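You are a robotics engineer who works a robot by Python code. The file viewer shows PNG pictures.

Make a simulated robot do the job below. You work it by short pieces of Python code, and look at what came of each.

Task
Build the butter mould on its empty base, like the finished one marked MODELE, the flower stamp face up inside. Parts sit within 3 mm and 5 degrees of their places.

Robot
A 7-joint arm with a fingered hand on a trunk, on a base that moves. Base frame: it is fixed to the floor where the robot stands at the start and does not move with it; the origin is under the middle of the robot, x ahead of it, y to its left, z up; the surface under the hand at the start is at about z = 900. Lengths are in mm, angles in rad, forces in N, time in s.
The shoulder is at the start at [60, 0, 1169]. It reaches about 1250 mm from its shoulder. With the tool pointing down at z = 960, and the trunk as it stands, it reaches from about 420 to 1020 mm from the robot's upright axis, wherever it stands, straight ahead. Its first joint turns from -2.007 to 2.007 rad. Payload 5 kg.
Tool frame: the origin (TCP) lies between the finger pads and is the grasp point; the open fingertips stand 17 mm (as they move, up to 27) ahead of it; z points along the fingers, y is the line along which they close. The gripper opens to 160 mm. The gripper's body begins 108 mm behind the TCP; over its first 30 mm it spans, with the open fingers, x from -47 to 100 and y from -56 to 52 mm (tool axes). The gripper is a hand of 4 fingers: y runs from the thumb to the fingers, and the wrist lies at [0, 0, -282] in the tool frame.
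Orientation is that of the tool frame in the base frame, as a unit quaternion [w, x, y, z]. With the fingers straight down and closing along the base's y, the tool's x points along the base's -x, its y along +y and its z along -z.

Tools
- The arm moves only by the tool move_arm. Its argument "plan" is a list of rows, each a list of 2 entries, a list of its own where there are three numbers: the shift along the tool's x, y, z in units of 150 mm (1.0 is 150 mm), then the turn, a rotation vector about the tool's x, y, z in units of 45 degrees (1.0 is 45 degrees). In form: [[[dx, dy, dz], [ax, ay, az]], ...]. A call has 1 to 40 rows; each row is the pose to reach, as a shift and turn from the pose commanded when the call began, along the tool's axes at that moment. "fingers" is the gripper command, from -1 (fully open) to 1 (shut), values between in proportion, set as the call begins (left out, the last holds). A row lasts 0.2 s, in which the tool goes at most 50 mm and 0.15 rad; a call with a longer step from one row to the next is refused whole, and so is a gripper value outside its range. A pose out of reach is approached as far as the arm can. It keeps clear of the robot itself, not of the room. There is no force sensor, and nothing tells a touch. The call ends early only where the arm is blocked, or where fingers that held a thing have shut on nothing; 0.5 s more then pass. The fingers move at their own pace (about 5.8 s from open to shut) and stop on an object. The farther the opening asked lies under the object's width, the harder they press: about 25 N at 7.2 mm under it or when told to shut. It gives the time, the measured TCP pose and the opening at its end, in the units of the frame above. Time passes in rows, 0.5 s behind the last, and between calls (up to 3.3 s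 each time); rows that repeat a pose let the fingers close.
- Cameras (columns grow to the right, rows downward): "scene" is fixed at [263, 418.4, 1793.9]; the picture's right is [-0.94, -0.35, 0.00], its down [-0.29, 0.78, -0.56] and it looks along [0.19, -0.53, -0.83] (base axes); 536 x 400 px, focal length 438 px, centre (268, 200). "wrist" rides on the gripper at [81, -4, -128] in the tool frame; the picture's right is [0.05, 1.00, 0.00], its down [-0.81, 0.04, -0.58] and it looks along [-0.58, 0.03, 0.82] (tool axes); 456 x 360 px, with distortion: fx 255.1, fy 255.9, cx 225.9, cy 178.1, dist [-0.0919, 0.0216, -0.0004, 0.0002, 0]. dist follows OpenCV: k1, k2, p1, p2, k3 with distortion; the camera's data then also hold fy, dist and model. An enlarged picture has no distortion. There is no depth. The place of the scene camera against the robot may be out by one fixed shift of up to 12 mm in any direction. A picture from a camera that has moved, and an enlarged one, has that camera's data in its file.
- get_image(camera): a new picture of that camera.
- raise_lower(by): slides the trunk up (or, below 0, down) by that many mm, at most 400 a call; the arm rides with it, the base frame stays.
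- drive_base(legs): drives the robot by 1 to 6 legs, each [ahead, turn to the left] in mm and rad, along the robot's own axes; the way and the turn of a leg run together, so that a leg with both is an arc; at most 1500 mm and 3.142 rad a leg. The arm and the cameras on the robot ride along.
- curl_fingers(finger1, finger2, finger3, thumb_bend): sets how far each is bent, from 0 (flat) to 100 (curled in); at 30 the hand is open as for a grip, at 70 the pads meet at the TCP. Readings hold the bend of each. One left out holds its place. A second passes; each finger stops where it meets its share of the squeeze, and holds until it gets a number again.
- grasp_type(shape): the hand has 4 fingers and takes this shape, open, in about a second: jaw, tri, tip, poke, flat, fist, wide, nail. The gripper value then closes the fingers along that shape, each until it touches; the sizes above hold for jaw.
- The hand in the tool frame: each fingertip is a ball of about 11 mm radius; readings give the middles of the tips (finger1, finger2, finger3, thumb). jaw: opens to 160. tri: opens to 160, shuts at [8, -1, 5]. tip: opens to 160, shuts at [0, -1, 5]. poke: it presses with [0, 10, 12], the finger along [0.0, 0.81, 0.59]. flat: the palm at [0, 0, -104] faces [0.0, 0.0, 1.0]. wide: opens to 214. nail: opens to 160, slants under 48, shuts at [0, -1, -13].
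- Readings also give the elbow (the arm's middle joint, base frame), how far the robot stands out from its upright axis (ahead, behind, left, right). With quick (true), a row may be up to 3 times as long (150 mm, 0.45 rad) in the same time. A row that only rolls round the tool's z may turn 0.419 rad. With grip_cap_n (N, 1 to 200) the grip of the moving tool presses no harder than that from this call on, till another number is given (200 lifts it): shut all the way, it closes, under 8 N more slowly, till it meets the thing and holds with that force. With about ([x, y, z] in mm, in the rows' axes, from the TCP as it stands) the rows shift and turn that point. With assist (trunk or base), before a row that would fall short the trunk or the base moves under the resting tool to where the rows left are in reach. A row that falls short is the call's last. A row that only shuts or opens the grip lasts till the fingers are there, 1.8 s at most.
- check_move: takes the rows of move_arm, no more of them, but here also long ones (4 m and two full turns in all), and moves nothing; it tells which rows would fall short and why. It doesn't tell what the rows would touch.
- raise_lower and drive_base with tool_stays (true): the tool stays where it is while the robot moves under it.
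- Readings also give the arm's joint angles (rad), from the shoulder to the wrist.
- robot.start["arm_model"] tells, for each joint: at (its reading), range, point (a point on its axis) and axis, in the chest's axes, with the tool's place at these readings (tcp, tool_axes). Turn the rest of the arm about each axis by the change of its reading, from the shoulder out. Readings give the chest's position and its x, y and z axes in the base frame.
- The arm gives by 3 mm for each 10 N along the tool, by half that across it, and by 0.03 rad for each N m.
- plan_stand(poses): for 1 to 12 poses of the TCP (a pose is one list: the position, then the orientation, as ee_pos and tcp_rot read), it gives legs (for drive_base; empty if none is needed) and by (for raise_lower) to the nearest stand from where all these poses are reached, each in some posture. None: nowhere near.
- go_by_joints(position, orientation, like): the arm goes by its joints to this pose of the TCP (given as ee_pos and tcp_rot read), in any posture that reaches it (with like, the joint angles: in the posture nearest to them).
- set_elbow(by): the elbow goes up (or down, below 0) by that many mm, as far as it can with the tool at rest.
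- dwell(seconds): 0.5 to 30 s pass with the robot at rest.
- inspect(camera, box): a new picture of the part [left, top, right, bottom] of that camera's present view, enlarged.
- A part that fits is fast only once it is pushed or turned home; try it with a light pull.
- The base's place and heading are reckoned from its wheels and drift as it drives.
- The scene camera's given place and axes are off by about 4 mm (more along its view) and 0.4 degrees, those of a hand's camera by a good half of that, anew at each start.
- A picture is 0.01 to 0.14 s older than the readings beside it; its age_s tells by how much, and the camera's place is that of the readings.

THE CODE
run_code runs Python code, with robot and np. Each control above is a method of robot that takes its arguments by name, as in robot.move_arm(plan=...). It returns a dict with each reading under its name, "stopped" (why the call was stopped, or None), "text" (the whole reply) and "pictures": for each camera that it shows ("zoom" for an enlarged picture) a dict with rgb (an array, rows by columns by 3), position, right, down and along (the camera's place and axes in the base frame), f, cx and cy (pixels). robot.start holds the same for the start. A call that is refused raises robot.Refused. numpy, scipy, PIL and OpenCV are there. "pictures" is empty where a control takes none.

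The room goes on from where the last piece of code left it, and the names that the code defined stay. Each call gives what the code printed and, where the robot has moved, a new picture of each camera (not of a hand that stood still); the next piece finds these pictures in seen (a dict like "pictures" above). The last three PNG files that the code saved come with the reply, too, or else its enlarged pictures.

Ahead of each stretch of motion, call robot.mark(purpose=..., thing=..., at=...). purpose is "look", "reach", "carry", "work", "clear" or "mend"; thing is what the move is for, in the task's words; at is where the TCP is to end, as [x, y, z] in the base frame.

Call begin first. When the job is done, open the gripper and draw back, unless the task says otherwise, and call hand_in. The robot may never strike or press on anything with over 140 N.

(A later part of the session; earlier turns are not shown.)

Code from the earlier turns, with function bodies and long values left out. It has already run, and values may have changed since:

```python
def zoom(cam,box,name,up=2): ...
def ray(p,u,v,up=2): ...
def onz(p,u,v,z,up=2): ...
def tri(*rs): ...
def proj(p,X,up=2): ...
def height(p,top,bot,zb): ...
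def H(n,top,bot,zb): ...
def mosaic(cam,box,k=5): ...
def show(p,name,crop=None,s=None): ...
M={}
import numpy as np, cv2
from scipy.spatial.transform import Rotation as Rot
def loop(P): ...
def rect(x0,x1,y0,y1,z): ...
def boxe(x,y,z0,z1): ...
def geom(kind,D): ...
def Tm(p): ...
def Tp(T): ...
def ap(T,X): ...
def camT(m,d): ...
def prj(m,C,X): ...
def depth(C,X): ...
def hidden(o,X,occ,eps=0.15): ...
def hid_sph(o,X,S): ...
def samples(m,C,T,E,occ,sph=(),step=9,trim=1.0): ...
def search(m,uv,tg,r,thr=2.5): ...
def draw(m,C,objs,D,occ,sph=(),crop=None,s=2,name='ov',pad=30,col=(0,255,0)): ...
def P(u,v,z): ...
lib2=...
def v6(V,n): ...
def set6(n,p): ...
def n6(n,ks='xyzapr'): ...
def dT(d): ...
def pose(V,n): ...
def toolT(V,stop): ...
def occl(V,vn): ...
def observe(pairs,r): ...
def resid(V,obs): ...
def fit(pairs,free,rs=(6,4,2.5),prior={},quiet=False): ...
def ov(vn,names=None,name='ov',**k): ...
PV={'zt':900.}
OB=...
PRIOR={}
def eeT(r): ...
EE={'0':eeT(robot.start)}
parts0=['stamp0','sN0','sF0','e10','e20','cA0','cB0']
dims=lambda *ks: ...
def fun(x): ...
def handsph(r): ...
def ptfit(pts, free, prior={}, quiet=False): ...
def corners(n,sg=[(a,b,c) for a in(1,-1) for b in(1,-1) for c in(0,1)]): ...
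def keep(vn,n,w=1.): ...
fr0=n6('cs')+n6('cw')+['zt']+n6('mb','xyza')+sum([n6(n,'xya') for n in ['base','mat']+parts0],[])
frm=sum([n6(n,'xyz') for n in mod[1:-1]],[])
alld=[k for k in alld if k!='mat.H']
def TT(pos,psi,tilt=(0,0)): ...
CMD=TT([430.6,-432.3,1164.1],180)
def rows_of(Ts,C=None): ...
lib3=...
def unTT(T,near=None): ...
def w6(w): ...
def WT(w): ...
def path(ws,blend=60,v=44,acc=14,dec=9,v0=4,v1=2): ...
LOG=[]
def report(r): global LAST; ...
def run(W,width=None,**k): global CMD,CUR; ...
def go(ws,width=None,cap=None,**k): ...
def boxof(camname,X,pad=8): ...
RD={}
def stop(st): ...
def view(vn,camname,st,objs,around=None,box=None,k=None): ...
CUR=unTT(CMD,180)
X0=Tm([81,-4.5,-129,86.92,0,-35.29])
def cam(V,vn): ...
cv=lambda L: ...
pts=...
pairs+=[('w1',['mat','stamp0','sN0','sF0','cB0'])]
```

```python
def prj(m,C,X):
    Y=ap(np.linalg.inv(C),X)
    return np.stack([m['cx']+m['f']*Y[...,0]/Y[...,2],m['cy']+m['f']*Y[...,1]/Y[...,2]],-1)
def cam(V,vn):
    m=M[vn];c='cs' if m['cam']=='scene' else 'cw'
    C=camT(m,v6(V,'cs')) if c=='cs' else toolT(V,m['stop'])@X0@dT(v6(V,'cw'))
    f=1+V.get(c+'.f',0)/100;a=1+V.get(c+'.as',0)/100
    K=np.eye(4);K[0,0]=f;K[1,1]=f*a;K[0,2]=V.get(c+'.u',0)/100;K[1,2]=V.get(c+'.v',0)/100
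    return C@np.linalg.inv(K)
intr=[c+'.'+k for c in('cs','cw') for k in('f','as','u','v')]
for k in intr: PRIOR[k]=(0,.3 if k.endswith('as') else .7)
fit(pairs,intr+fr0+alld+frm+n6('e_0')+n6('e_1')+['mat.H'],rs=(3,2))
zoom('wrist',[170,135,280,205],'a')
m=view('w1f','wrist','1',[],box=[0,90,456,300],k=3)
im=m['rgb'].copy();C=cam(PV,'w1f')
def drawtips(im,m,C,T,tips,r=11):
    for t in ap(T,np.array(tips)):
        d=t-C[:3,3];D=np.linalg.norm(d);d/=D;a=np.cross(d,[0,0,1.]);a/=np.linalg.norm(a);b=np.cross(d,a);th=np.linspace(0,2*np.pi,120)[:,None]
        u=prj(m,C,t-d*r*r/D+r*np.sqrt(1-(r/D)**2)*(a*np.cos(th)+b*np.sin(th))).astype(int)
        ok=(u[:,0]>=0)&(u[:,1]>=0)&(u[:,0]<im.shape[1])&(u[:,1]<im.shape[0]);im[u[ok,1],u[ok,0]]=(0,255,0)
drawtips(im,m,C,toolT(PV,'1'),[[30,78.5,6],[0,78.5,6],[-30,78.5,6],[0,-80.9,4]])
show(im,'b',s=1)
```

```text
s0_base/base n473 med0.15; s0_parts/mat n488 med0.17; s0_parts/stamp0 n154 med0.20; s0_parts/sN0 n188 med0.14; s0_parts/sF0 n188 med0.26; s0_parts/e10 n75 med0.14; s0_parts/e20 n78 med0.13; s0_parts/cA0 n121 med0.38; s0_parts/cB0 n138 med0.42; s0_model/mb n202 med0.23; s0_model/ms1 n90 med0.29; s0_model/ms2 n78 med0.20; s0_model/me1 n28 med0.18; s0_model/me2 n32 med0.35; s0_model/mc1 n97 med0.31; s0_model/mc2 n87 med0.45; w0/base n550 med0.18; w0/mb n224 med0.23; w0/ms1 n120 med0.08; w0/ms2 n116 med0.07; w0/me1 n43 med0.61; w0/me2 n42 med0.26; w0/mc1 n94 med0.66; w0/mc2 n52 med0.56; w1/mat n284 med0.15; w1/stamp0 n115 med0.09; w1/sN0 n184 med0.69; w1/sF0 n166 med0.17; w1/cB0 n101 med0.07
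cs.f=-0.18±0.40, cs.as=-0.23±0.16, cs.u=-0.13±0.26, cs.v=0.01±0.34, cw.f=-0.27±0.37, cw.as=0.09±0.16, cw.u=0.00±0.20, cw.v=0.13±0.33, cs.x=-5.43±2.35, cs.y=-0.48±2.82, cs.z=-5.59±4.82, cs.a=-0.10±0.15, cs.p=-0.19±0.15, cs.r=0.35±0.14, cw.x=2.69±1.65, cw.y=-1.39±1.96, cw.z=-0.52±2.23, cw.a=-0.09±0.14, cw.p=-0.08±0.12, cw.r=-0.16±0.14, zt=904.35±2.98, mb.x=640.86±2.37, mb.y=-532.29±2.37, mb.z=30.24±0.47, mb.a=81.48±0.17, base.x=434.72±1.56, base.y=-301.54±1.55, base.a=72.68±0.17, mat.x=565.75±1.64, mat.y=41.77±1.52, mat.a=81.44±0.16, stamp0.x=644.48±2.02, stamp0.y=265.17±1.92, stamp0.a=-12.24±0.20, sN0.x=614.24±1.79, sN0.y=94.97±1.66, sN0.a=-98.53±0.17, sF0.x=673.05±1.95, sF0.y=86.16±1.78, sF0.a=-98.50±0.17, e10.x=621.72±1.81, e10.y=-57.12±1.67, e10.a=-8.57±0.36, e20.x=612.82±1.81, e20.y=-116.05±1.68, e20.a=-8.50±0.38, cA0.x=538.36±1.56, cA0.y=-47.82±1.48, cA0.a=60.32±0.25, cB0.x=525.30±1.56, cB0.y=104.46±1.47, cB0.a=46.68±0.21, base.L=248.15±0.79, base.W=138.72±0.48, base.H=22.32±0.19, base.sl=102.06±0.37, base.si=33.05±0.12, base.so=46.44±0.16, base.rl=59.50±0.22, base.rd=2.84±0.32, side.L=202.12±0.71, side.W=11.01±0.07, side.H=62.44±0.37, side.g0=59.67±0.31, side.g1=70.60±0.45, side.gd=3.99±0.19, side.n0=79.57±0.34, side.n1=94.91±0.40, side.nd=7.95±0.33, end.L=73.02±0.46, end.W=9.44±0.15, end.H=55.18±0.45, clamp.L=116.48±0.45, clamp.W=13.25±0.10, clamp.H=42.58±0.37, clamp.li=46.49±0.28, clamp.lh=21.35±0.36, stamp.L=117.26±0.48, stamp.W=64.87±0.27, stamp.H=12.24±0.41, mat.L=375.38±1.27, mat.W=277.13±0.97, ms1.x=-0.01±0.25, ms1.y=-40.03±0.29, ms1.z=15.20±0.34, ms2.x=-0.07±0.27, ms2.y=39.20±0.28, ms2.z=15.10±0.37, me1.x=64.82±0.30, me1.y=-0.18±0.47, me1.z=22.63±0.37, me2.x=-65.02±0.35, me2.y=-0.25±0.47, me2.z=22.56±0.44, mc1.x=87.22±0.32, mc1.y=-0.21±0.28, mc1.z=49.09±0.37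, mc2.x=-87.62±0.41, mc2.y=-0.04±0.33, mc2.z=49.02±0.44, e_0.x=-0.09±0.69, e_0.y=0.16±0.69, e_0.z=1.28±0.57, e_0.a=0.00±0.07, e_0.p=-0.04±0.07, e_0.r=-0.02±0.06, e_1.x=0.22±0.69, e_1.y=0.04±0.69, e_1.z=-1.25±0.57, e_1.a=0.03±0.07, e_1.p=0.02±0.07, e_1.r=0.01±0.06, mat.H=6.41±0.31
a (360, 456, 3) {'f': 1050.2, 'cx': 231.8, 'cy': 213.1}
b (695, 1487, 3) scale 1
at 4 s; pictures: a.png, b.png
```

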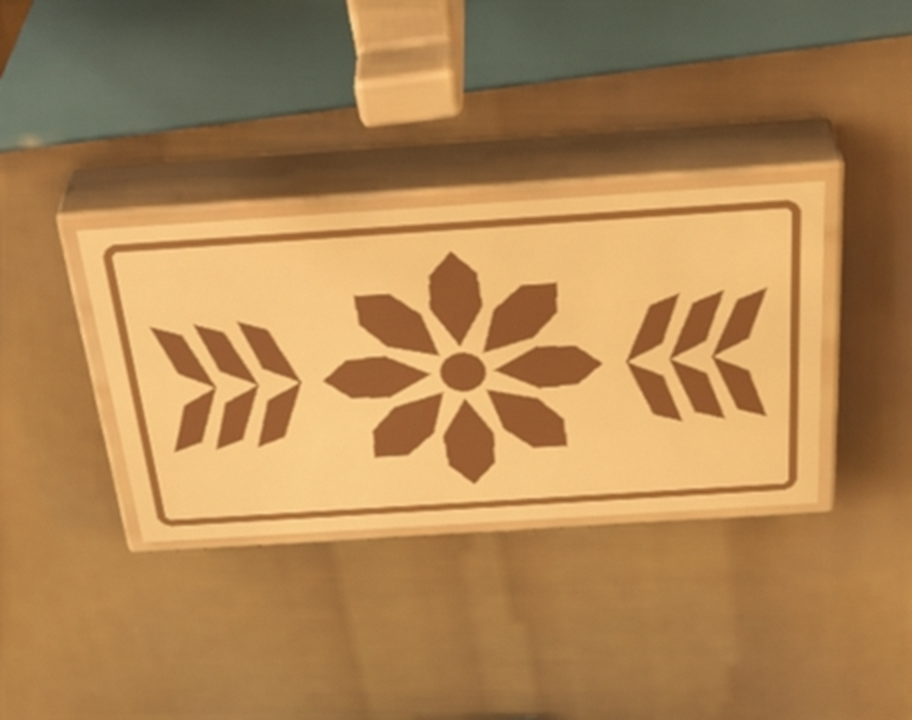

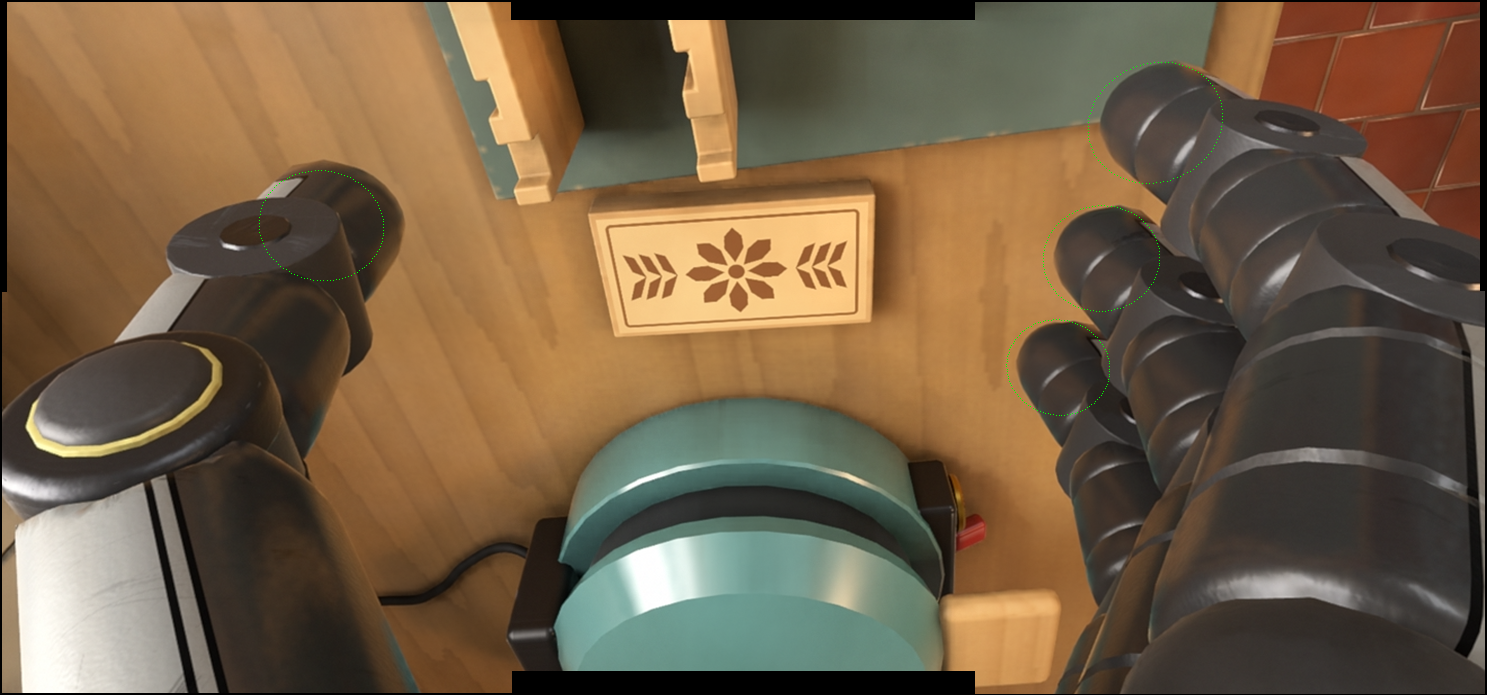

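```python
def tipobs(vn,tips,r=14):
    m=M[vn];C=cam(PV,vn);T=toolT(PV,m['stop']);out=[]
    for i,t0 in enumerate(tips):
        R=13 if i==3 else 11;t=ap(T,np.array(t0,float));d=t-C[:3,3];D=np.linalg.norm(d);d/=D
        a=np.cross(d,[0,0,1.]);a/=np.linalg.norm(a);b=np.cross(d,a);th=np.linspace(0,2*np.pi,60)[:,None]
        u=prj(m,C,t-d*R*R/D+R*np.sqrt(1-(R/D)**2)*(a*np.cos(th)+b*np.sin(th)));tg=np.gradient(u,axis=0);tg/=np.linalg.norm(tg,axis=1)[:,None]
        e=u-prj(m,C,t);ang=np.degrees(np.arctan2(-e[:,1],e[:,0]*(1 if i==3 else -1)));k=(ang>-15)&(ang<85)
        q,n,ok,g=search(m,u[k],tg[k],r);out.append((vn,np.array(t0,float),R,q[ok]))
    return out
def tipres(V):
    o=[]
    for vn,t0,R,q in TIP:
        m=M[vn];C=cam(V,vn);t=ap(toolT(V,m['stop']),t0)-C[:3,3]
        d=np.c_[(q-[m['cx'],m['cy']])/m['f'],np.ones(len(q))]@C[:3,:3].T;d/=np.linalg.norm(d,axis=1)[:,None]
        o.append((np.linalg.norm(np.cross(d,t),axis=1)-R-V.get('tipR',0)))
    return o
EXTRA=lambda V:np.concatenate(tipres(V))/1.5
lib2=lib2.replace("return np.r_[e/2.0,","return np.r_[e/2.0,EXTRA(V) if 'cw.x' in free else [],")
_cam=cam;exec(lib2);cam=_cam
TIP=tipobs('w1f',[[30,78.5,7],[0,78.5,7],[-30,78.5,7],[0,-80.9,3.9]])+tipobs('w0',[[30,89.9,7],[0,89.9,7],[-30,89.9,7],[0,-91.8,3.9]],20)
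print([(len(x),np.median(x).round(2),x.std().round(2)) for x in tipres(PV)])
for st in '01':
    for k in 'xyz': PRIOR['e_'+st+'.'+k]=(0,1.5)
    for k in 'apr': PRIOR['e_'+st+'.'+k]=(0,.2)
PRIOR['tipR']=(0,.3)
for k in intr: PV[k]=0;PRIOR[k]=(0,.15)
PV['stamp.H']=14.5;PV['stamp.L']=116;PV['stamp.W']=64
fit(pairs,intr+['tipR']+fr0+alld+frm+n6('e_0')+n6('e_1')+['mat.H'],rs=(5,3,2))
print([(len(x),np.median(x).round(2),x.std().round(2)) for x in tipres(PV)])
ov('w1',['stamp0'],'a',s=3.5);ov('s0_parts',['stamp0'],'b',s=2.5)
```

```text
[(15, np.float64(-2.02), np.float64(0.49)), (17, np.float64(-2.4), np.float64(0.4)), (17, np.float64(-2.46), np.float64(0.38)), (16, np.float64(1.28), np.float64(0.67)), (11, np.float64(-1.97), np.float64(0.54)), (11, np.float64(-2.53), np.float64(0.39)), (17, np.float64(-2.84), np.float64(0.38)), (16, np.float64(0.93), np.float64(0.47))]
s0_base/base n473 med0.18; s0_parts/mat n488 med0.15; s0_parts/stamp0 n158 med0.22; s0_parts/sN0 n189 med0.16; s0_parts/sF0 n188 med0.32; s0_parts/e10 n75 med0.14; s0_parts/e20 n78 med0.12; s0_parts/cA0 n121 med0.40; s0_parts/cB0 n136 med0.40; s0_model/mb n203 med0.19; s0_model/ms1 n90 med0.22; s0_model/ms2 n78 med0.21; s0_model/me1 n28 med0.15; s0_model/me2 n32 med0.32; s0_model/mc1 n97 med0.27; s0_model/mc2 n87 med0.44; w0/base n557 med0.28; w0/mb n221 med0.18; w0/ms1 n120 med0.06; w0/ms2 n117 med0.06; w0/me1 n43 med0.54; w0/me2 n42 med0.31; w0/mc1 n94 med0.60; w0/mc2 n51 med0.67; w1/mat n285 med0.19; w1/stamp0 n115 med0.10; w1/sN0 n185 med0.57; w1/sF0 n166 med0.15; w1/cB0 n100 med0.12
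cs.f=0.00±0.14, cs.as=-0.09±0.10, cs.u=-0.01±0.13, cs.v=0.03±0.13, cw.f=-0.04±0.14, cw.as=0.02±0.11, cw.u=0.03±0.12, cw.v=-0.01±0.13, tipR=0.03±0.28, cs.x=-4.40±2.17, cs.y=-0.75±2.07, cs.z=-5.86±2.89, cs.a=-0.08±0.09, cs.p=-0.23±0.11, cs.r=0.39±0.12, cw.x=0.49±0.49, cw.y=-2.22±0.52, cw.z=0.18±0.81, cw.a=-0.05±0.13, cw.p=-0.10±0.13, cw.r=-0.16±0.12, zt=902.92±1.62, mb.x=642.36±1.64, mb.y=-533.39±1.53, mb.z=30.38±0.43, mb.a=81.44±0.14, base.x=436.24±1.25, base.y=-302.91±1.20, base.a=72.68±0.14, mat.x=567.45±1.21, mat.y=40.19±1.28, mat.a=81.42±0.14, stamp0.x=646.30±1.49, stamp0.y=263.54±1.70, stamp0.a=-12.25±0.17, sN0.x=615.89±1.28, sN0.y=93.39±1.38, sN0.a=-98.55±0.15, sF0.x=674.81±1.34, sF0.y=84.53±1.41, sF0.a=-98.53±0.15, e10.x=623.39±1.26, e10.y=-58.73±1.24, e10.a=-8.58±0.35, e20.x=614.46±1.26, e20.y=-117.61±1.21, e20.a=-8.52±0.37, cA0.x=539.96±1.17, cA0.y=-49.45±1.21, cA0.a=60.28±0.24, cB0.x=526.89±1.23, cB0.y=102.82±1.35, cB0.a=46.66±0.19, base.L=247.84±0.69, base.W=138.64±0.40, base.H=22.31±0.17, base.sl=101.93±0.33, base.si=33.04±0.11, base.so=46.53±0.14, base.rl=59.43±0.20, base.rd=2.66±0.33, side.L=202.07±0.60, side.W=11.05±0.07, side.H=62.35±0.31, side.g0=59.61±0.32, side.g1=70.62±0.44, side.gd=4.00±0.19, side.n0=79.45±0.31, side.n1=94.92±0.35, side.nd=7.94±0.33, end.L=73.13±0.44, end.W=9.43±0.15, end.H=55.14±0.40, clamp.L=116.50±0.40, clamp.W=13.29±0.10, clamp.H=42.43±0.32, clamp.li=46.54±0.26, clamp.lh=21.23±0.33, stamp.L=117.27±0.43, stamp.W=64.91±0.24, stamp.H=12.50±0.40, mat.L=375.25±1.07, mat.W=277.40±0.83, ms1.x=-0.02±0.26, ms1.y=-39.97±0.28, ms1.z=15.28±0.34, ms2.x=-0.21±0.25, ms2.y=39.28±0.26, ms2.z=15.03±0.36, me1.x=64.75±0.28, me1.y=-0.13±0.46, me1.z=22.63±0.36, me2.x=-64.96±0.34, me2.y=-0.22±0.46, me2.z=22.49±0.44, mc1.x=87.09±0.29, mc1.y=-0.16±0.28, mc1.z=49.20±0.35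, mc2.x=-87.55±0.39, mc2.y=-0.03±0.33, mc2.z=49.00±0.42, e_0.x=-0.78±1.30, e_0.y=1.21±1.32, e_0.z=1.85±1.09, e_0.a=-0.04±0.12, e_0.p=-0.19±0.14, e_0.r=-0.03±0.12, e_1.x=1.53±1.31, e_1.y=0.36±1.28, e_1.z=-1.71±1.09, e_1.a=0.07±0.12, e_1.p=0.05±0.14, e_1.r=0.02±0.13, mat.H=6.57±0.30
[(15, np.float64(0.21), np.float64(0.4)), (17, np.float64(0.09), np.float64(0.09)), (17, np.float64(0.02), np.float64(0.08)), (16, np.float64(0.28), np.float64(0.18)), (11, np.float64(-0.06), np.float64(0.51)), (11, np.float64(-0.27), np.float64(0.04)), (17, np.float64(-0.44), np.float64(0.08)), (16, np.float64(0.06), np.float64(0.21))]
a crop [363, 437, 711, 654] scale 3.5
b crop [1, 791, 458, 1200] scale 2.5
at 4 s; pictures: a.png, b.png
```

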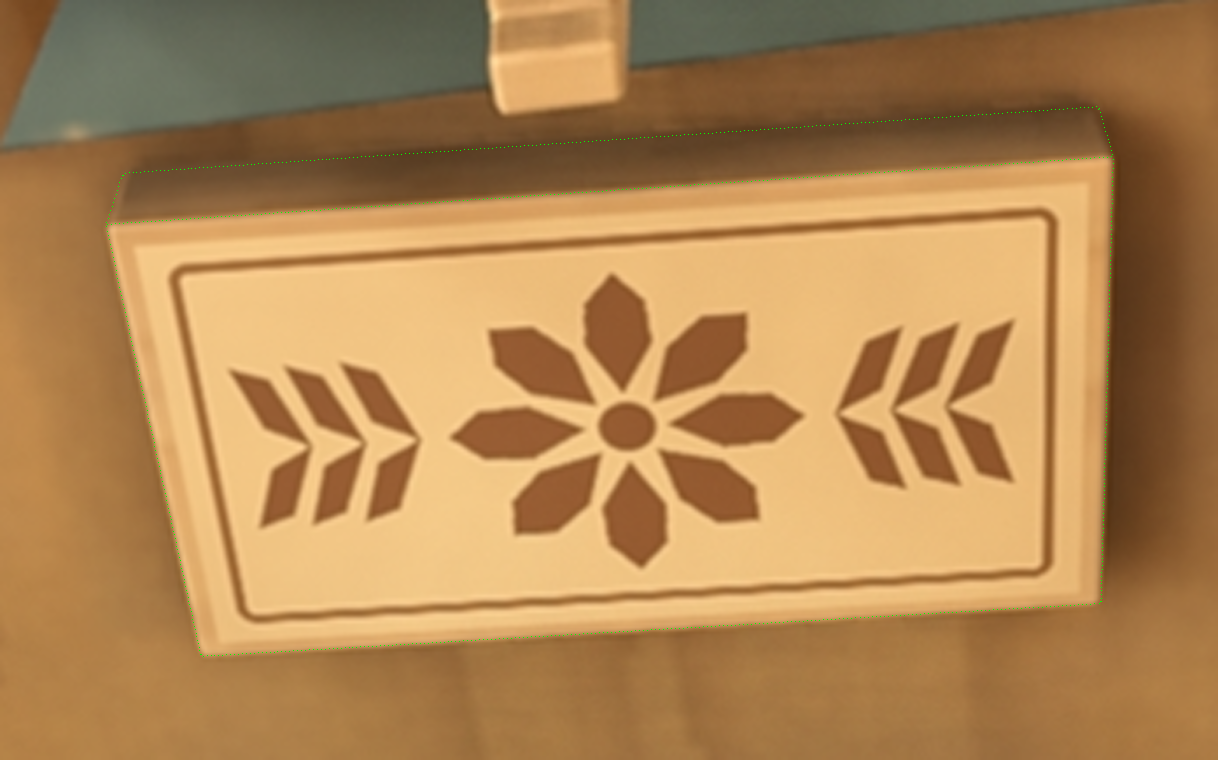

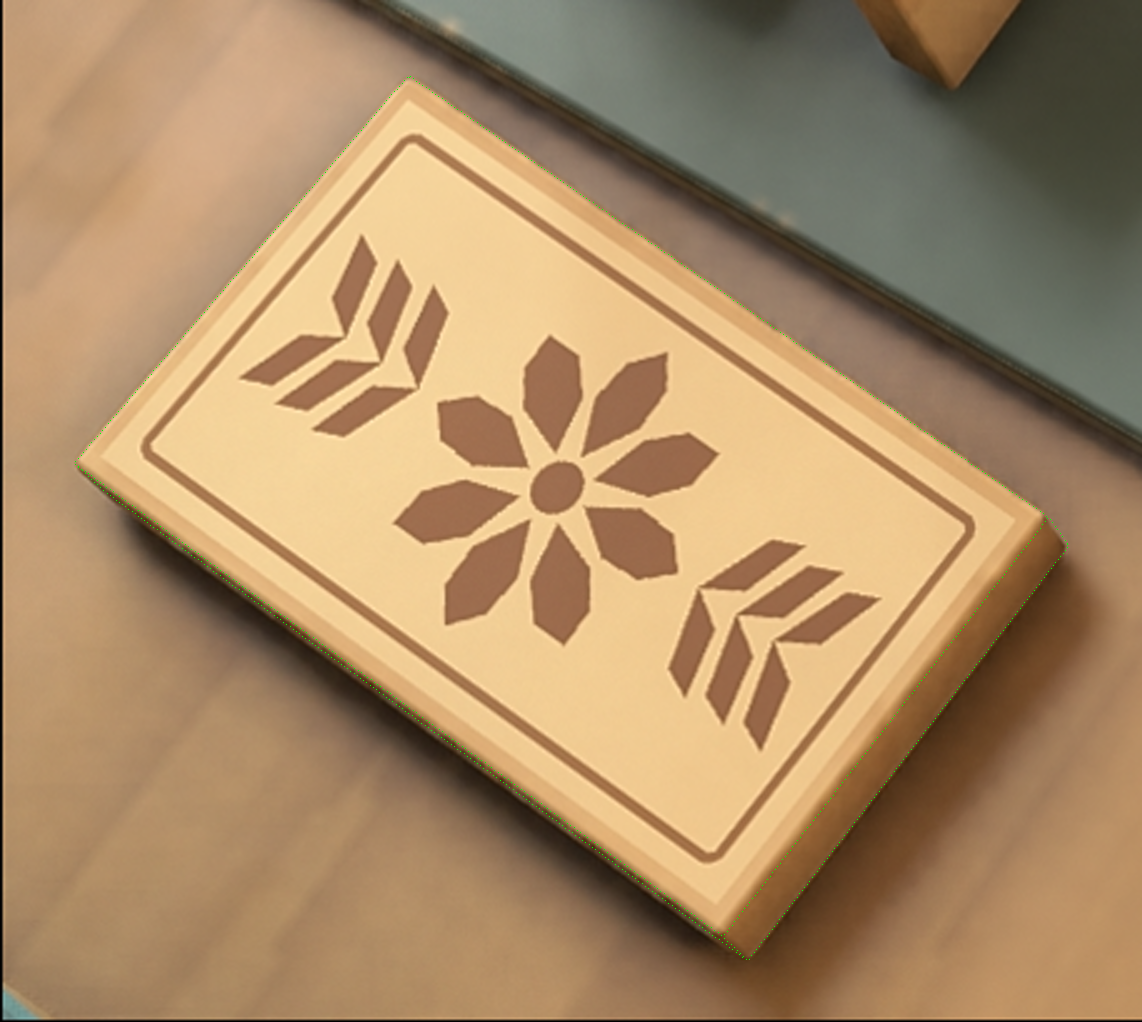

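```python
def off(st): return unTT(toolT(PV,st),RD[st][0][3])-RD[st][0]
print(off('1'))
o=off('1');o[3:]=0
tg=w6([PV['stamp0.x'],PV['stamp0.y'],955,PV['stamp0.a']+270])-o*0.6
r=go([tg+[0,0,85,0,0,0],tg],blend=55,v=36)
def stop(st):
    EE[st]=eeT(LAST);RD[st]=(CUR.copy(),{k:v for k,v in LAST.items() if k!='pictures'})
    for k in 'xyz': PRIOR['e_'+st+'.'+k]=(0,1.2)
    for k in 'apr': PRIOR['e_'+st+'.'+k]=(0,.15)
stop('2')
m=view('w2','wrist','2',['mat']+parts0,box=[40,0,430,260])
fit([('w2',['mat','stamp0','sN0','sF0'])],n6('e_2'),rs=(11,6,3))
ov('w2',None,'a',s=1.5);print(off('2'))
```

```text
[-1.9 -2.1  1.6  0.   0.2  0. ]
9 rows
t 6.7 stopped None cmd [647.42, 264.81, 954.04, 257.75, 0.0, 0.0] err [0.38, 0.19, 0.86, -0.25, 0.23, -0.11] w 135.6 tips [[30.4, 78.4, 6.7], [-0.5, 78.5, 7.5], [-30.7, 78.5, 7.0], [-0.1, -80.9, 3.9]] q [0.108, 0.709, 0.716, 1.854, -0.63, 0.815, -1.99] chest [0.3, 0.5, 1168.1]
w2/mat n121 med0.28; w2/stamp0 n214 med0.26; w2/sN0 n37 med0.71; w2/sF0 n89 med0.26
e_2.x=2.72±0.04, e_2.y=1.13±0.06, e_2.z=-1.96±0.11, e_2.a=0.12±0.06, e_2.p=0.03±0.05, e_2.r=0.03±0.03
a crop [89, 0, 1278, 609] scale 1.177
[-1.3 -2.2  2.8 -0.3  0.4 -0.1]
at 7 s; pictures: scene, wrist, a.png
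```

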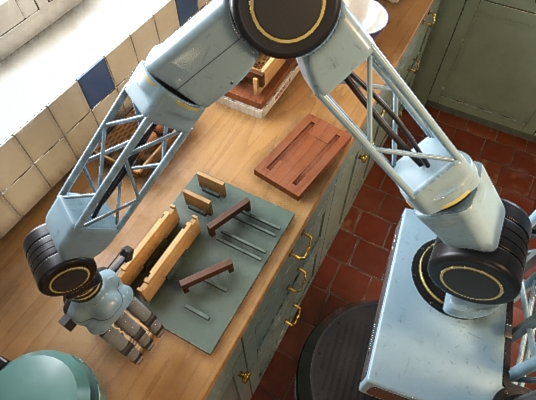

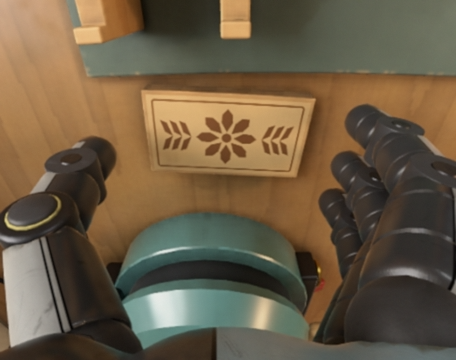

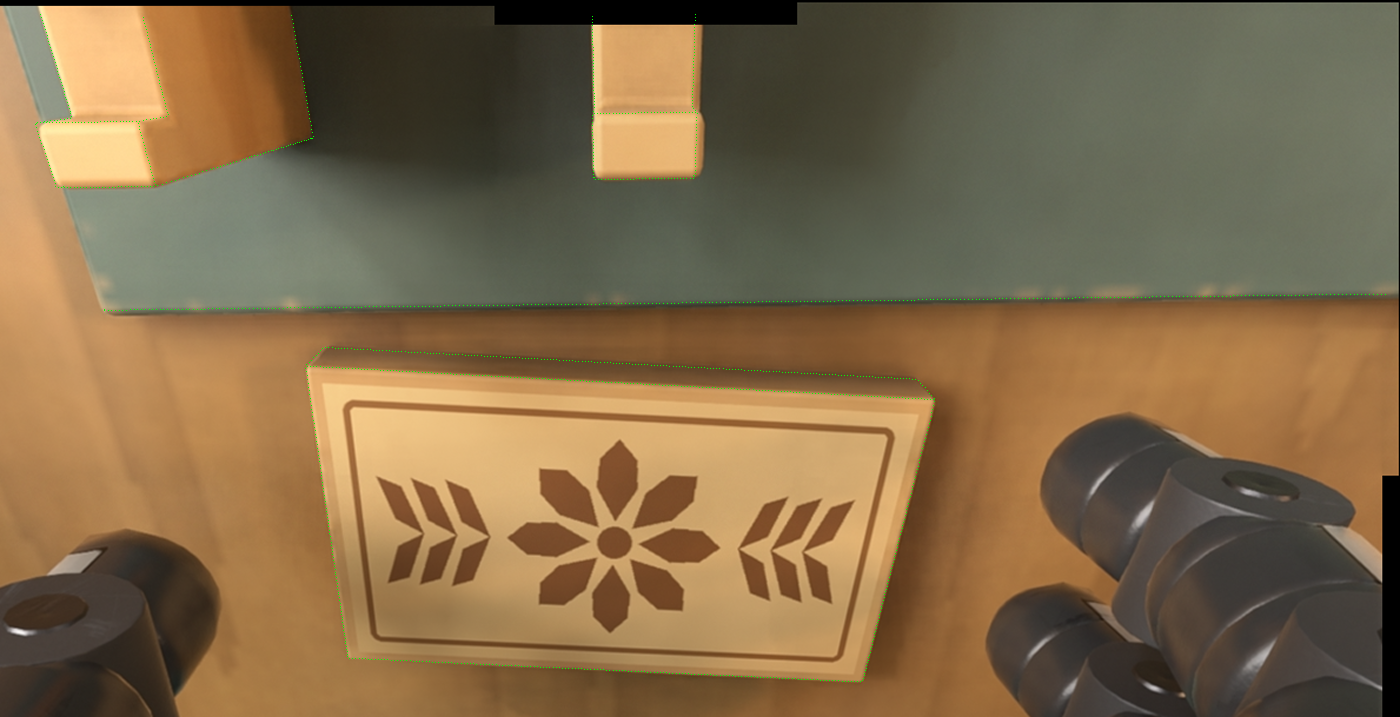

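```python
pairs+=[('w2',['mat','stamp0','sN0','sF0'])]
TIP+=tipobs('w2',[[30,78.5,7],[0,78.5,7],[-30,78.5,7],[0,-80.9,3.9]],6)
stops=['0','1','2']
fit(pairs,intr+['tipR']+fr0+alld+frm+sum([n6('e_'+s) for s in stops],[])+['mat.H'],rs=(4,3,2))
def rectify(vn,n,z,ext,res=4):
    xs=np.arange(-ext[0],ext[0],1/res);ys=np.arange(-ext[1],ext[1],1/res);X,Y=np.meshgrid(xs,ys)
    u=prj(M[vn],cam(PV,vn),ap(pose(PV,n),np.stack([X,-Y,X*0+z],-1))).astype(np.float32)-.5
    return cv2.remap(M[vn]['rgb'],u[...,0],u[...,1],cv2.INTER_CUBIC)
for z in(12,13,14,15,16):
    I=[cv2.cvtColor(rectify(v,'stamp0',z,(50,25)),cv2.COLOR_RGB2GRAY).astype(np.float32) for v in('s0_parts','w1','w2')]
    print(z,[round(np.corrcoef(I[a].ravel(),I[b].ravel())[0,1],3) for a,b in((0,1),(0,2),(1,2))])
for s_ in stops: print(np.round(off(s_),2).tolist())
print(np.round(Tp(np.linalg.inv(toolT(PV,'2'))@pose(PV,'stamp0')),2).tolist())
```

```text
s0_base/base n473 med0.15; s0_parts/mat n485 med0.14; s0_parts/stamp0 n169 med1.06; s0_parts/sN0 n189 med0.18; s0_parts/sF0 n189 med0.30; s0_parts/e10 n74 med0.12; s0_parts/e20 n78 med0.12; s0_parts/cA0 n121 med0.40; s0_parts/cB0 n136 med0.41; s0_model/mb n204 med0.21; s0_model/ms1 n90 med0.20; s0_model/ms2 n77 med0.19; s0_model/me1 n28 med0.16; s0_model/me2 n32 med0.32; s0_model/mc1 n98 med0.28; s0_model/mc2 n87 med0.42; w0/base n558 med0.17; w0/mb n223 med0.21; w0/ms1 n119 med0.06; w0/ms2 n117 med0.07; w0/me1 n43 med0.48; w0/me2 n42 med0.34; w0/mc1 n94 med0.53; w0/mc2 n51 med0.67; w1/mat n282 med0.19; w1/stamp0 n115 med0.14; w1/sN0 n185 med0.50; w1/sF0 n166 med0.18; w1/cB0 n100 med0.13; w2/mat n120 med0.32; w2/stamp0 n213 med0.13; w2/sN0 n34 med0.16; w2/sF0 n86 med0.07
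cs.f=-0.02±0.14, cs.as=-0.10±0.09, cs.u=0.01±0.13, cs.v=0.03±0.13, cw.f=-0.01±0.13, cw.as=-0.00±0.10, cw.u=0.04±0.12, cw.v=-0.00±0.13, tipR=0.03±0.26, cs.x=-4.96±1.80, cs.y=0.35±1.79, cs.z=-7.61±2.50, cs.a=-0.09±0.09, cs.p=-0.23±0.10, cs.r=0.42±0.10, cw.x=0.59±0.40, cw.y=-2.12±0.44, cw.z=0.08±0.74, cw.a=-0.04±0.11, cw.p=-0.14±0.12, cw.r=-0.17±0.10, zt=901.16±1.25, mb.x=643.25±1.48, mb.y=-533.78±1.45, mb.z=30.57±0.42, mb.a=81.43±0.12, base.x=436.67±1.12, base.y=-302.66±1.11, base.a=72.64±0.12, mat.x=568.32±0.84, mat.y=41.48±0.88, mat.a=81.40±0.11, stamp0.x=647.22±0.94, stamp0.y=264.99±1.11, stamp0.a=-12.22±0.13, sN0.x=616.90±0.85, sN0.y=94.73±0.92, sN0.a=-98.59±0.13, sF0.x=675.98±0.90, sF0.y=85.85±0.94, sF0.a=-98.54±0.13, e10.x=624.35±0.95, e10.y=-57.74±0.92, e10.a=-8.61±0.34, e20.x=615.36±0.98, e20.y=-116.77±0.95, e20.a=-8.55±0.36, cA0.x=540.69±0.88, cA0.y=-48.42±0.91, cA0.a=60.25±0.22, cB0.x=527.65±0.84, cB0.y=104.26±0.91, cB0.a=46.63±0.18, base.L=248.54±0.58, base.W=139.14±0.34, base.H=22.31±0.17, base.sl=102.21±0.29, base.si=33.15±0.09, base.so=46.59±0.12, base.rl=59.60±0.18, base.rd=2.79±0.32, side.L=202.57±0.51, side.W=11.09±0.06, side.H=62.47±0.26, side.g0=59.84±0.32, side.g1=70.84±0.43, side.gd=4.02±0.18, side.n0=79.66±0.28, side.n1=95.25±0.25, side.nd=7.95±0.19, end.L=73.33±0.42, end.W=9.46±0.15, end.H=55.32±0.38, clamp.L=116.81±0.36, clamp.W=13.32±0.10, clamp.H=42.53±0.29, clamp.li=46.67±0.25, clamp.lh=21.26±0.32, stamp.L=117.07±0.33, stamp.W=64.95±0.20, stamp.H=13.66±0.23, mat.L=376.23±0.89, mat.W=278.16±0.70, ms1.x=-0.05±0.26, ms1.y=-40.11±0.27, ms1.z=15.27±0.33, ms2.x=-0.21±0.25, ms2.y=39.37±0.26, ms2.z=15.04±0.35, me1.x=64.90±0.27, me1.y=-0.12±0.46, me1.z=22.61±0.37, me2.x=-65.07±0.32, me2.y=-0.19±0.46, me2.z=22.51±0.44, mc1.x=87.29±0.27, mc1.y=-0.17±0.28, mc1.z=49.29±0.35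, mc2.x=-87.73±0.37, mc2.y=0.01±0.33, mc2.z=49.12±0.41, e_0.x=-0.91±1.24, e_0.y=1.11±1.28, e_0.z=2.59±0.89, e_0.a=-0.08±0.11, e_0.p=-0.20±0.13, e_0.r=-0.04±0.10, e_1.x=-0.02±0.87, e_1.y=-0.04±0.84, e_1.z=-0.92±0.82, e_1.a=0.04±0.10, e_1.p=-0.01±0.12, e_1.r=0.02±0.10, e_2.x=0.94±0.93, e_2.y=0.47±0.91, e_2.z=-0.97±0.84, e_2.a=0.04±0.11, e_2.p=0.03±0.11, e_2.r=0.03±0.09, mat.H=6.80±0.25
12 [np.float64(0.669), np.float64(0.584), np.float64(0.832)]
13 [np.float64(0.874), np.float64(0.74), np.float64(0.868)]
14 [np.float64(0.975), np.float64(0.86), np.float64(0.881)]
15 [np.float64(0.821), np.float64(0.758), np.float64(0.875)]
16 [np.float64(0.62), np.float64(0.592), np.float64(0.858)]
Traceback (most recent call last):
  File "code20", line 13, in <module>
    for s_ in stops: print(np.round(off(s_),2).tolist())
                                    ~~~^^^^
  File "code19", line 2, in off
    def off(st): return unTT(toolT(PV,st),RD[st][0][3])-RD[st][0]
                                          ~~^^^^
KeyError: '0'
at 7 s; pictures: none, as the robot has not moved
```

```python
RD['0']=(w6([430.6,-432.3,1164.1,180]),{k:v for k,v in robot.start.items() if k!='pictures'})
for s_ in stops: print(np.round(off(s_),2).tolist())
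tg=w6([PV['stamp0.x'],PV['stamp0.y'],PV['zt']+17.6,PV['stamp0.a']+270,-0.45,0])-off('2')
r=go([tg],width=130,v=14,dec=4)
stop('3')
m=view('w3','wrist','3',['mat']+parts0,box=[40,20,430,270])
set6('e_3',v6(PV,'e_2'))
fit([('w3',['mat','stamp0','sN0','sF0'])],n6('e_3'),rs=(11,6,3))
ov('w3',None,'a',s=1.5);print(np.round(off('3'),2).tolist())
print('tips in stamp frame',ap(np.linalg.inv(pose(PV,'stamp0'))@toolT(PV,'3'),np.array(r['fingertips'])))
```

```text
[0.91, 1.51, -2.59, -0.08, -0.08, -0.2]
[-0.96, -0.8, 0.82, 0.03, 0.2, -0.03]
[-0.28, -0.63, 1.83, -0.28, 0.27, -0.07]
6 rows
t 8.2 stopped None cmd [647.5, 265.62, 916.93, 258.06, -0.72, 0.07] err [2.4, -0.12, 0.77, -0.15, 0.3, -0.27] w 129.8 tips [[29.2, 76.0, 5.9], [0.1, 76.4, 5.9], [-29.6, 76.4, 5.8], [0.0, -75.8, 3.8]] q [0.087, 0.764, 0.684, 1.85, -0.661, 0.775, -1.977] chest [0.3, 0.5, 1168.1]
w3/mat n130 med0.68; w3/stamp0 n252 med0.21; w3/sN0 n38 med0.69; w3/sF0 n38 med0.38
e_3.x=1.09±0.04, e_3.y=1.66±0.06, e_3.z=-1.36±0.09, e_3.a=-0.25±0.08, e_3.p=0.08±0.04, e_3.r=-0.10±0.03
a crop [0, 0, 1266, 630] scale 1.106
[0.56, -0.84, 2.14, -0.05, 0.05, -0.19]
tips in stamp frame [[-75.1 -29.5  12.9]
 [-75.6  -0.4  12.9]
 [-75.7  29.3  13.1]
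 [ 76.6   0.3  13.2]]
at 8 s; pictures: scene, wrist, a.png
```

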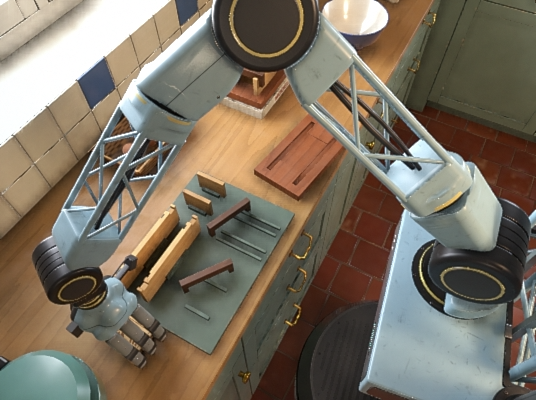

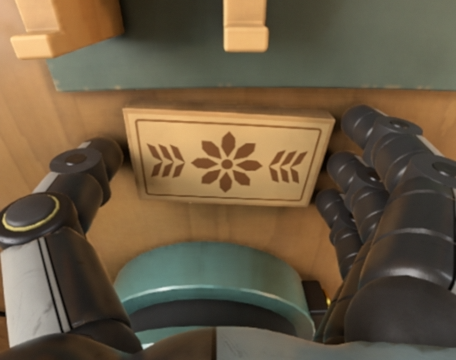

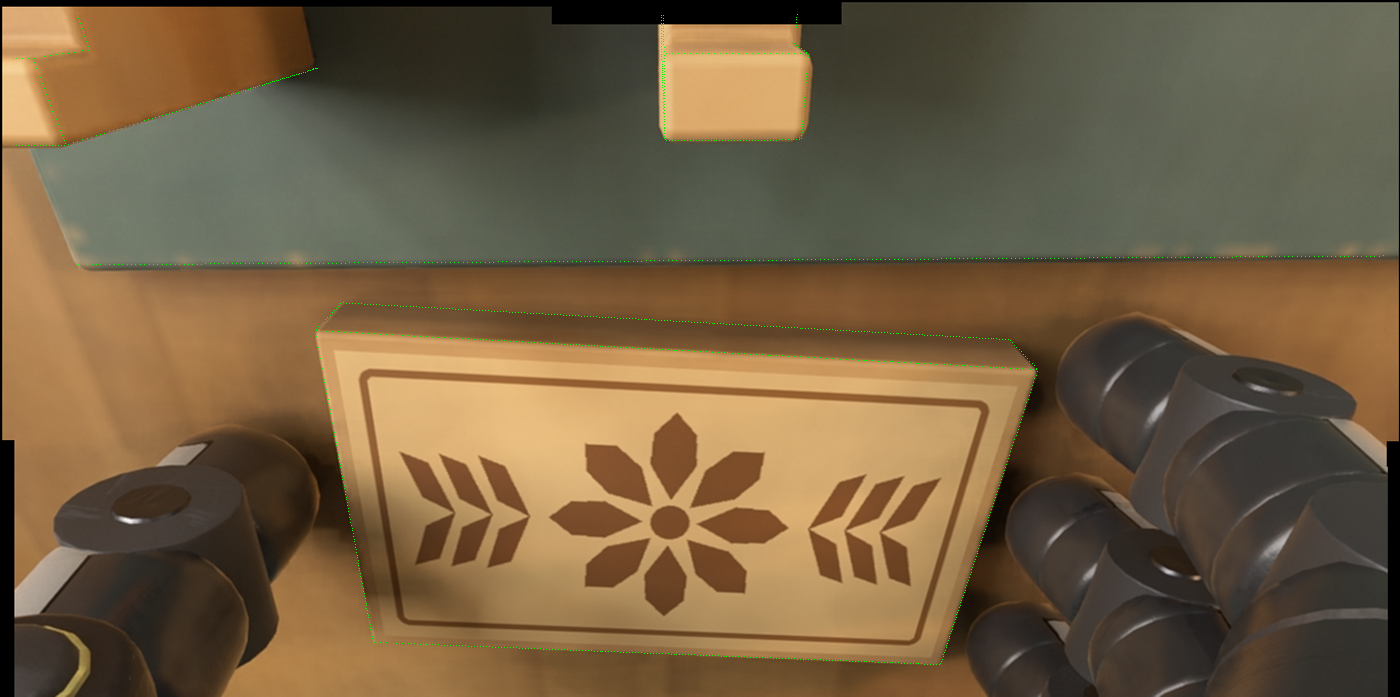

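```python
w=CUR+[-0.4,0,-0.6,0,0,0]
r=run([w]*4,width=108,grip_cap_n=8)
stop('4')
m=view('w4','wrist','4',['mat']+parts0,box=[40,20,430,270])
set6('e_4',v6(PV,'e_3'))
def sete(st,o):
    D=np.linalg.inv(EE[st])@WT(RD[st][0]+o);set6('e_'+st,np.r_[D[:3,3],np.degrees(Rot.from_matrix(D[:3,:3]).as_rotvec())])
sete('4',off('3'))
def held(n,kind,st,T): OB[n]=(kind,st);set6(n,Tp(T))
held('st4','stamp','4',np.linalg.inv(toolT(PV,'4'))@pose(PV,'stamp0'))
m['objs']=['mat','st4','sN0','sF0']
fit([('w4',['st4'])],n6('st4'),rs=(11,6,3))
ov('w4',None,'a',s=1.5)
print('tips in stamp frame',ap(np.linalg.inv(Tm(v6(PV,'st4'))),np.array(r['fingertips'])))
```

```text
t 9.8 stopped None cmd [647.1, 265.62, 916.33, 258.06, -0.72, 0.07] err [1.4, -0.12, 0.87, -0.08, 0.24, -0.02] w 114.5 tips [[30.1, 67.6, 7.0], [0.0, 68.4, 7.2], [-30.4, 68.0, 6.9], [0.8, -70.5, 4.0]] q [0.086, 0.766, 0.682, 1.848, -0.661, 0.778, -1.977] chest [0.3, 0.4, 1168.1]
w4/st4 n220 med0.17
st4.x=-0.23±0.11, st4.y=-0.57±0.10, st4.z=17.12±0.17, st4.a=-89.96±0.14, st4.p=0.48±0.31, st4.r=180.09±0.16
a crop [0, 0, 1266, 633] scale 1.106
tips in stamp frame [[-68.1 -30.4  10.7]
 [-68.9  -0.3  10.5]
 [-68.5  30.1  10.7]
 [ 70.   -1.   12.5]]
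at 10 s; pictures: scene, wrist, a.png
```

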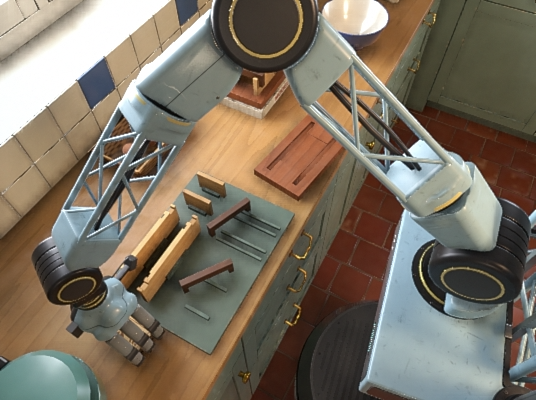

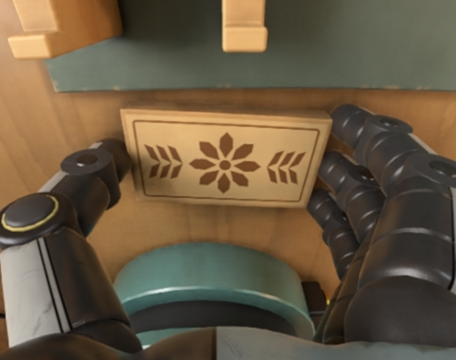

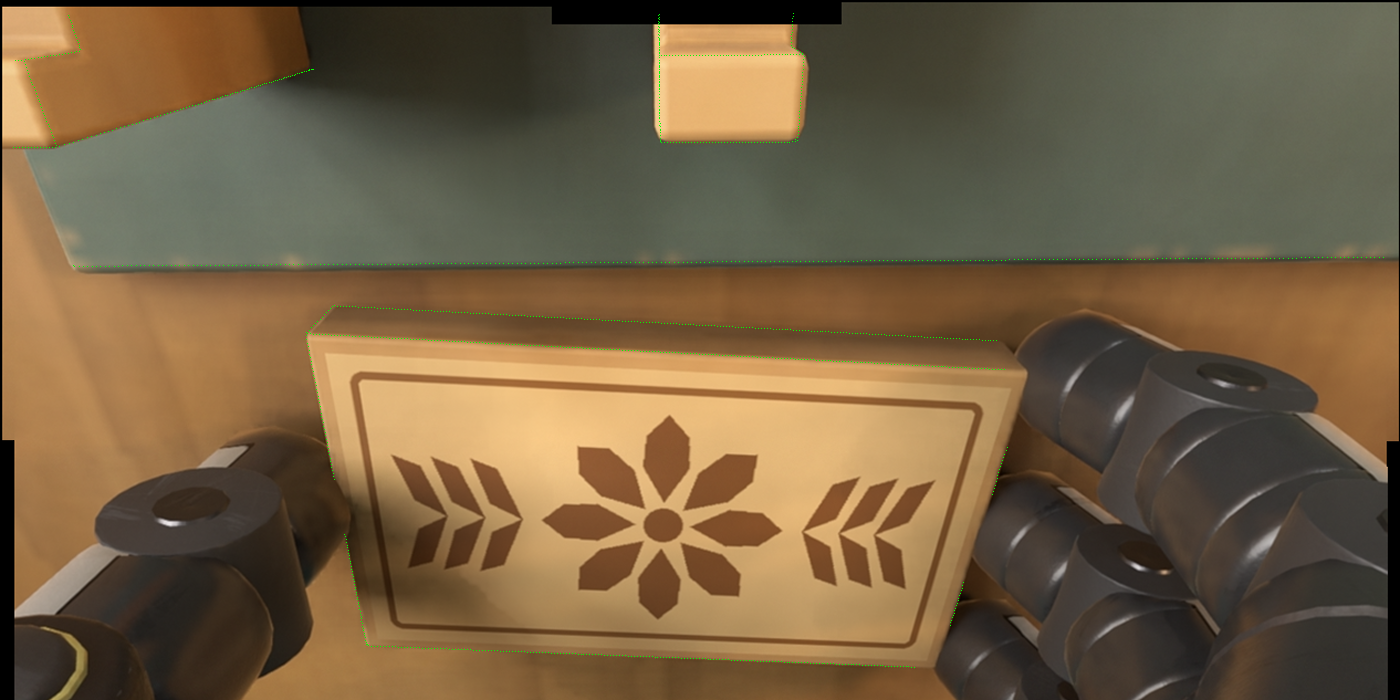

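```python
robot.mark(purpose='carry',thing='flower stamp',at=[437,-303,941])
a=CUR.copy();a[2]=1050
tg=w6([PV['base.x']-.5,PV['base.y']-.5,962,PV['base.a']+90,-0.2,0])
b=tg.copy();b[2]=1040
r=go([a,b,tg],blend=[45,60],v=38,acc=8,v0=3,dec=7)
stop('5')
held('st5','stamp','5',Tm(v6(PV,'st4')))
m=view('w5','wrist','5',['base','mat','st5'],box=[0,0,456,290])
m=view('s5','scene','5',['base','mat','st5'],around=['base','st5'])
fit([('w5',['st5'])],n6('st5'),rs=(11,6,3))
ov('w5',None,'a',s=1.5);ov('s5',['base','st5'],'b')
```

```text
26 rows
t 14.8 stopped stopped in row 24: the held thing left the tool; the commanded pose is now the measured one cmd [436.17, -303.16, 962.0, 162.64, -0.2, 0.0] err [-0.67, -1.94, 26.0, 0.34, 0.01, 0.26] w 107.0 tips [[30.0, 64.9, 7.7], [-0.3, 64.9, 6.3], [-29.8, 65.1, 5.6], [0.6, -65.9, 5.1]] q [0.988, 0.328, 0.349, 2.244, -0.194, 0.599, -1.768] chest [0.7, -0.1, 1168.1]
clock: 14.8
ee_pos: [435.5, -305.1, 988.0]
tcp_rot: [-0.002, 0.148, 0.989, 0.002]
grip_width: 107.0
shape: jaw
bend: [43.0, 43.0, 43.0, 44.0]
fingertips: [[30.0, 64.9, 7.7], [-0.3, 64.9, 6.3], [-29.8, 65.1, 5.6], [0.6, -65.9, 5.1]]
joint angles: [0.988, 0.328, 0.349, 2.244, -0.194, 0.599, -1.768]
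elbow: [184.3, -157.7, 1629.5]
joints allow a turn about the tool's z of: [6.109, -2.094]
trunk travel left (down, up): [-523.0, 467.0]
robot x, y, heading: [-1.0, -2.1, -0.002]
stands out: [506.0, 310.0, 350.0, 401.0]
chest position: [0.7, -0.1, 1168.1]
chest axes: [[1.0, 0.0, -0.0005], [0.0, 1.0, 0.0004], [0.0005, -0.0004, 1.0]]
stopped in row 24: the held thing left the tool; the commanded pose is now the measured one
w5/st5 n78 med0.09
st5.x=4.49±0.39, st5.y=-3.33±0.42, st5.z=10.20±0.70, st5.a=-98.62±0.35, st5.p=-13.81±0.80, st5.r=-187.51±0.55
a crop [158, 48, 1502, 717] scale 1.042
b crop [42, 71, 693, 608] scale 2
at 15 s; pictures: scene, wrist, a.png, b.png
```

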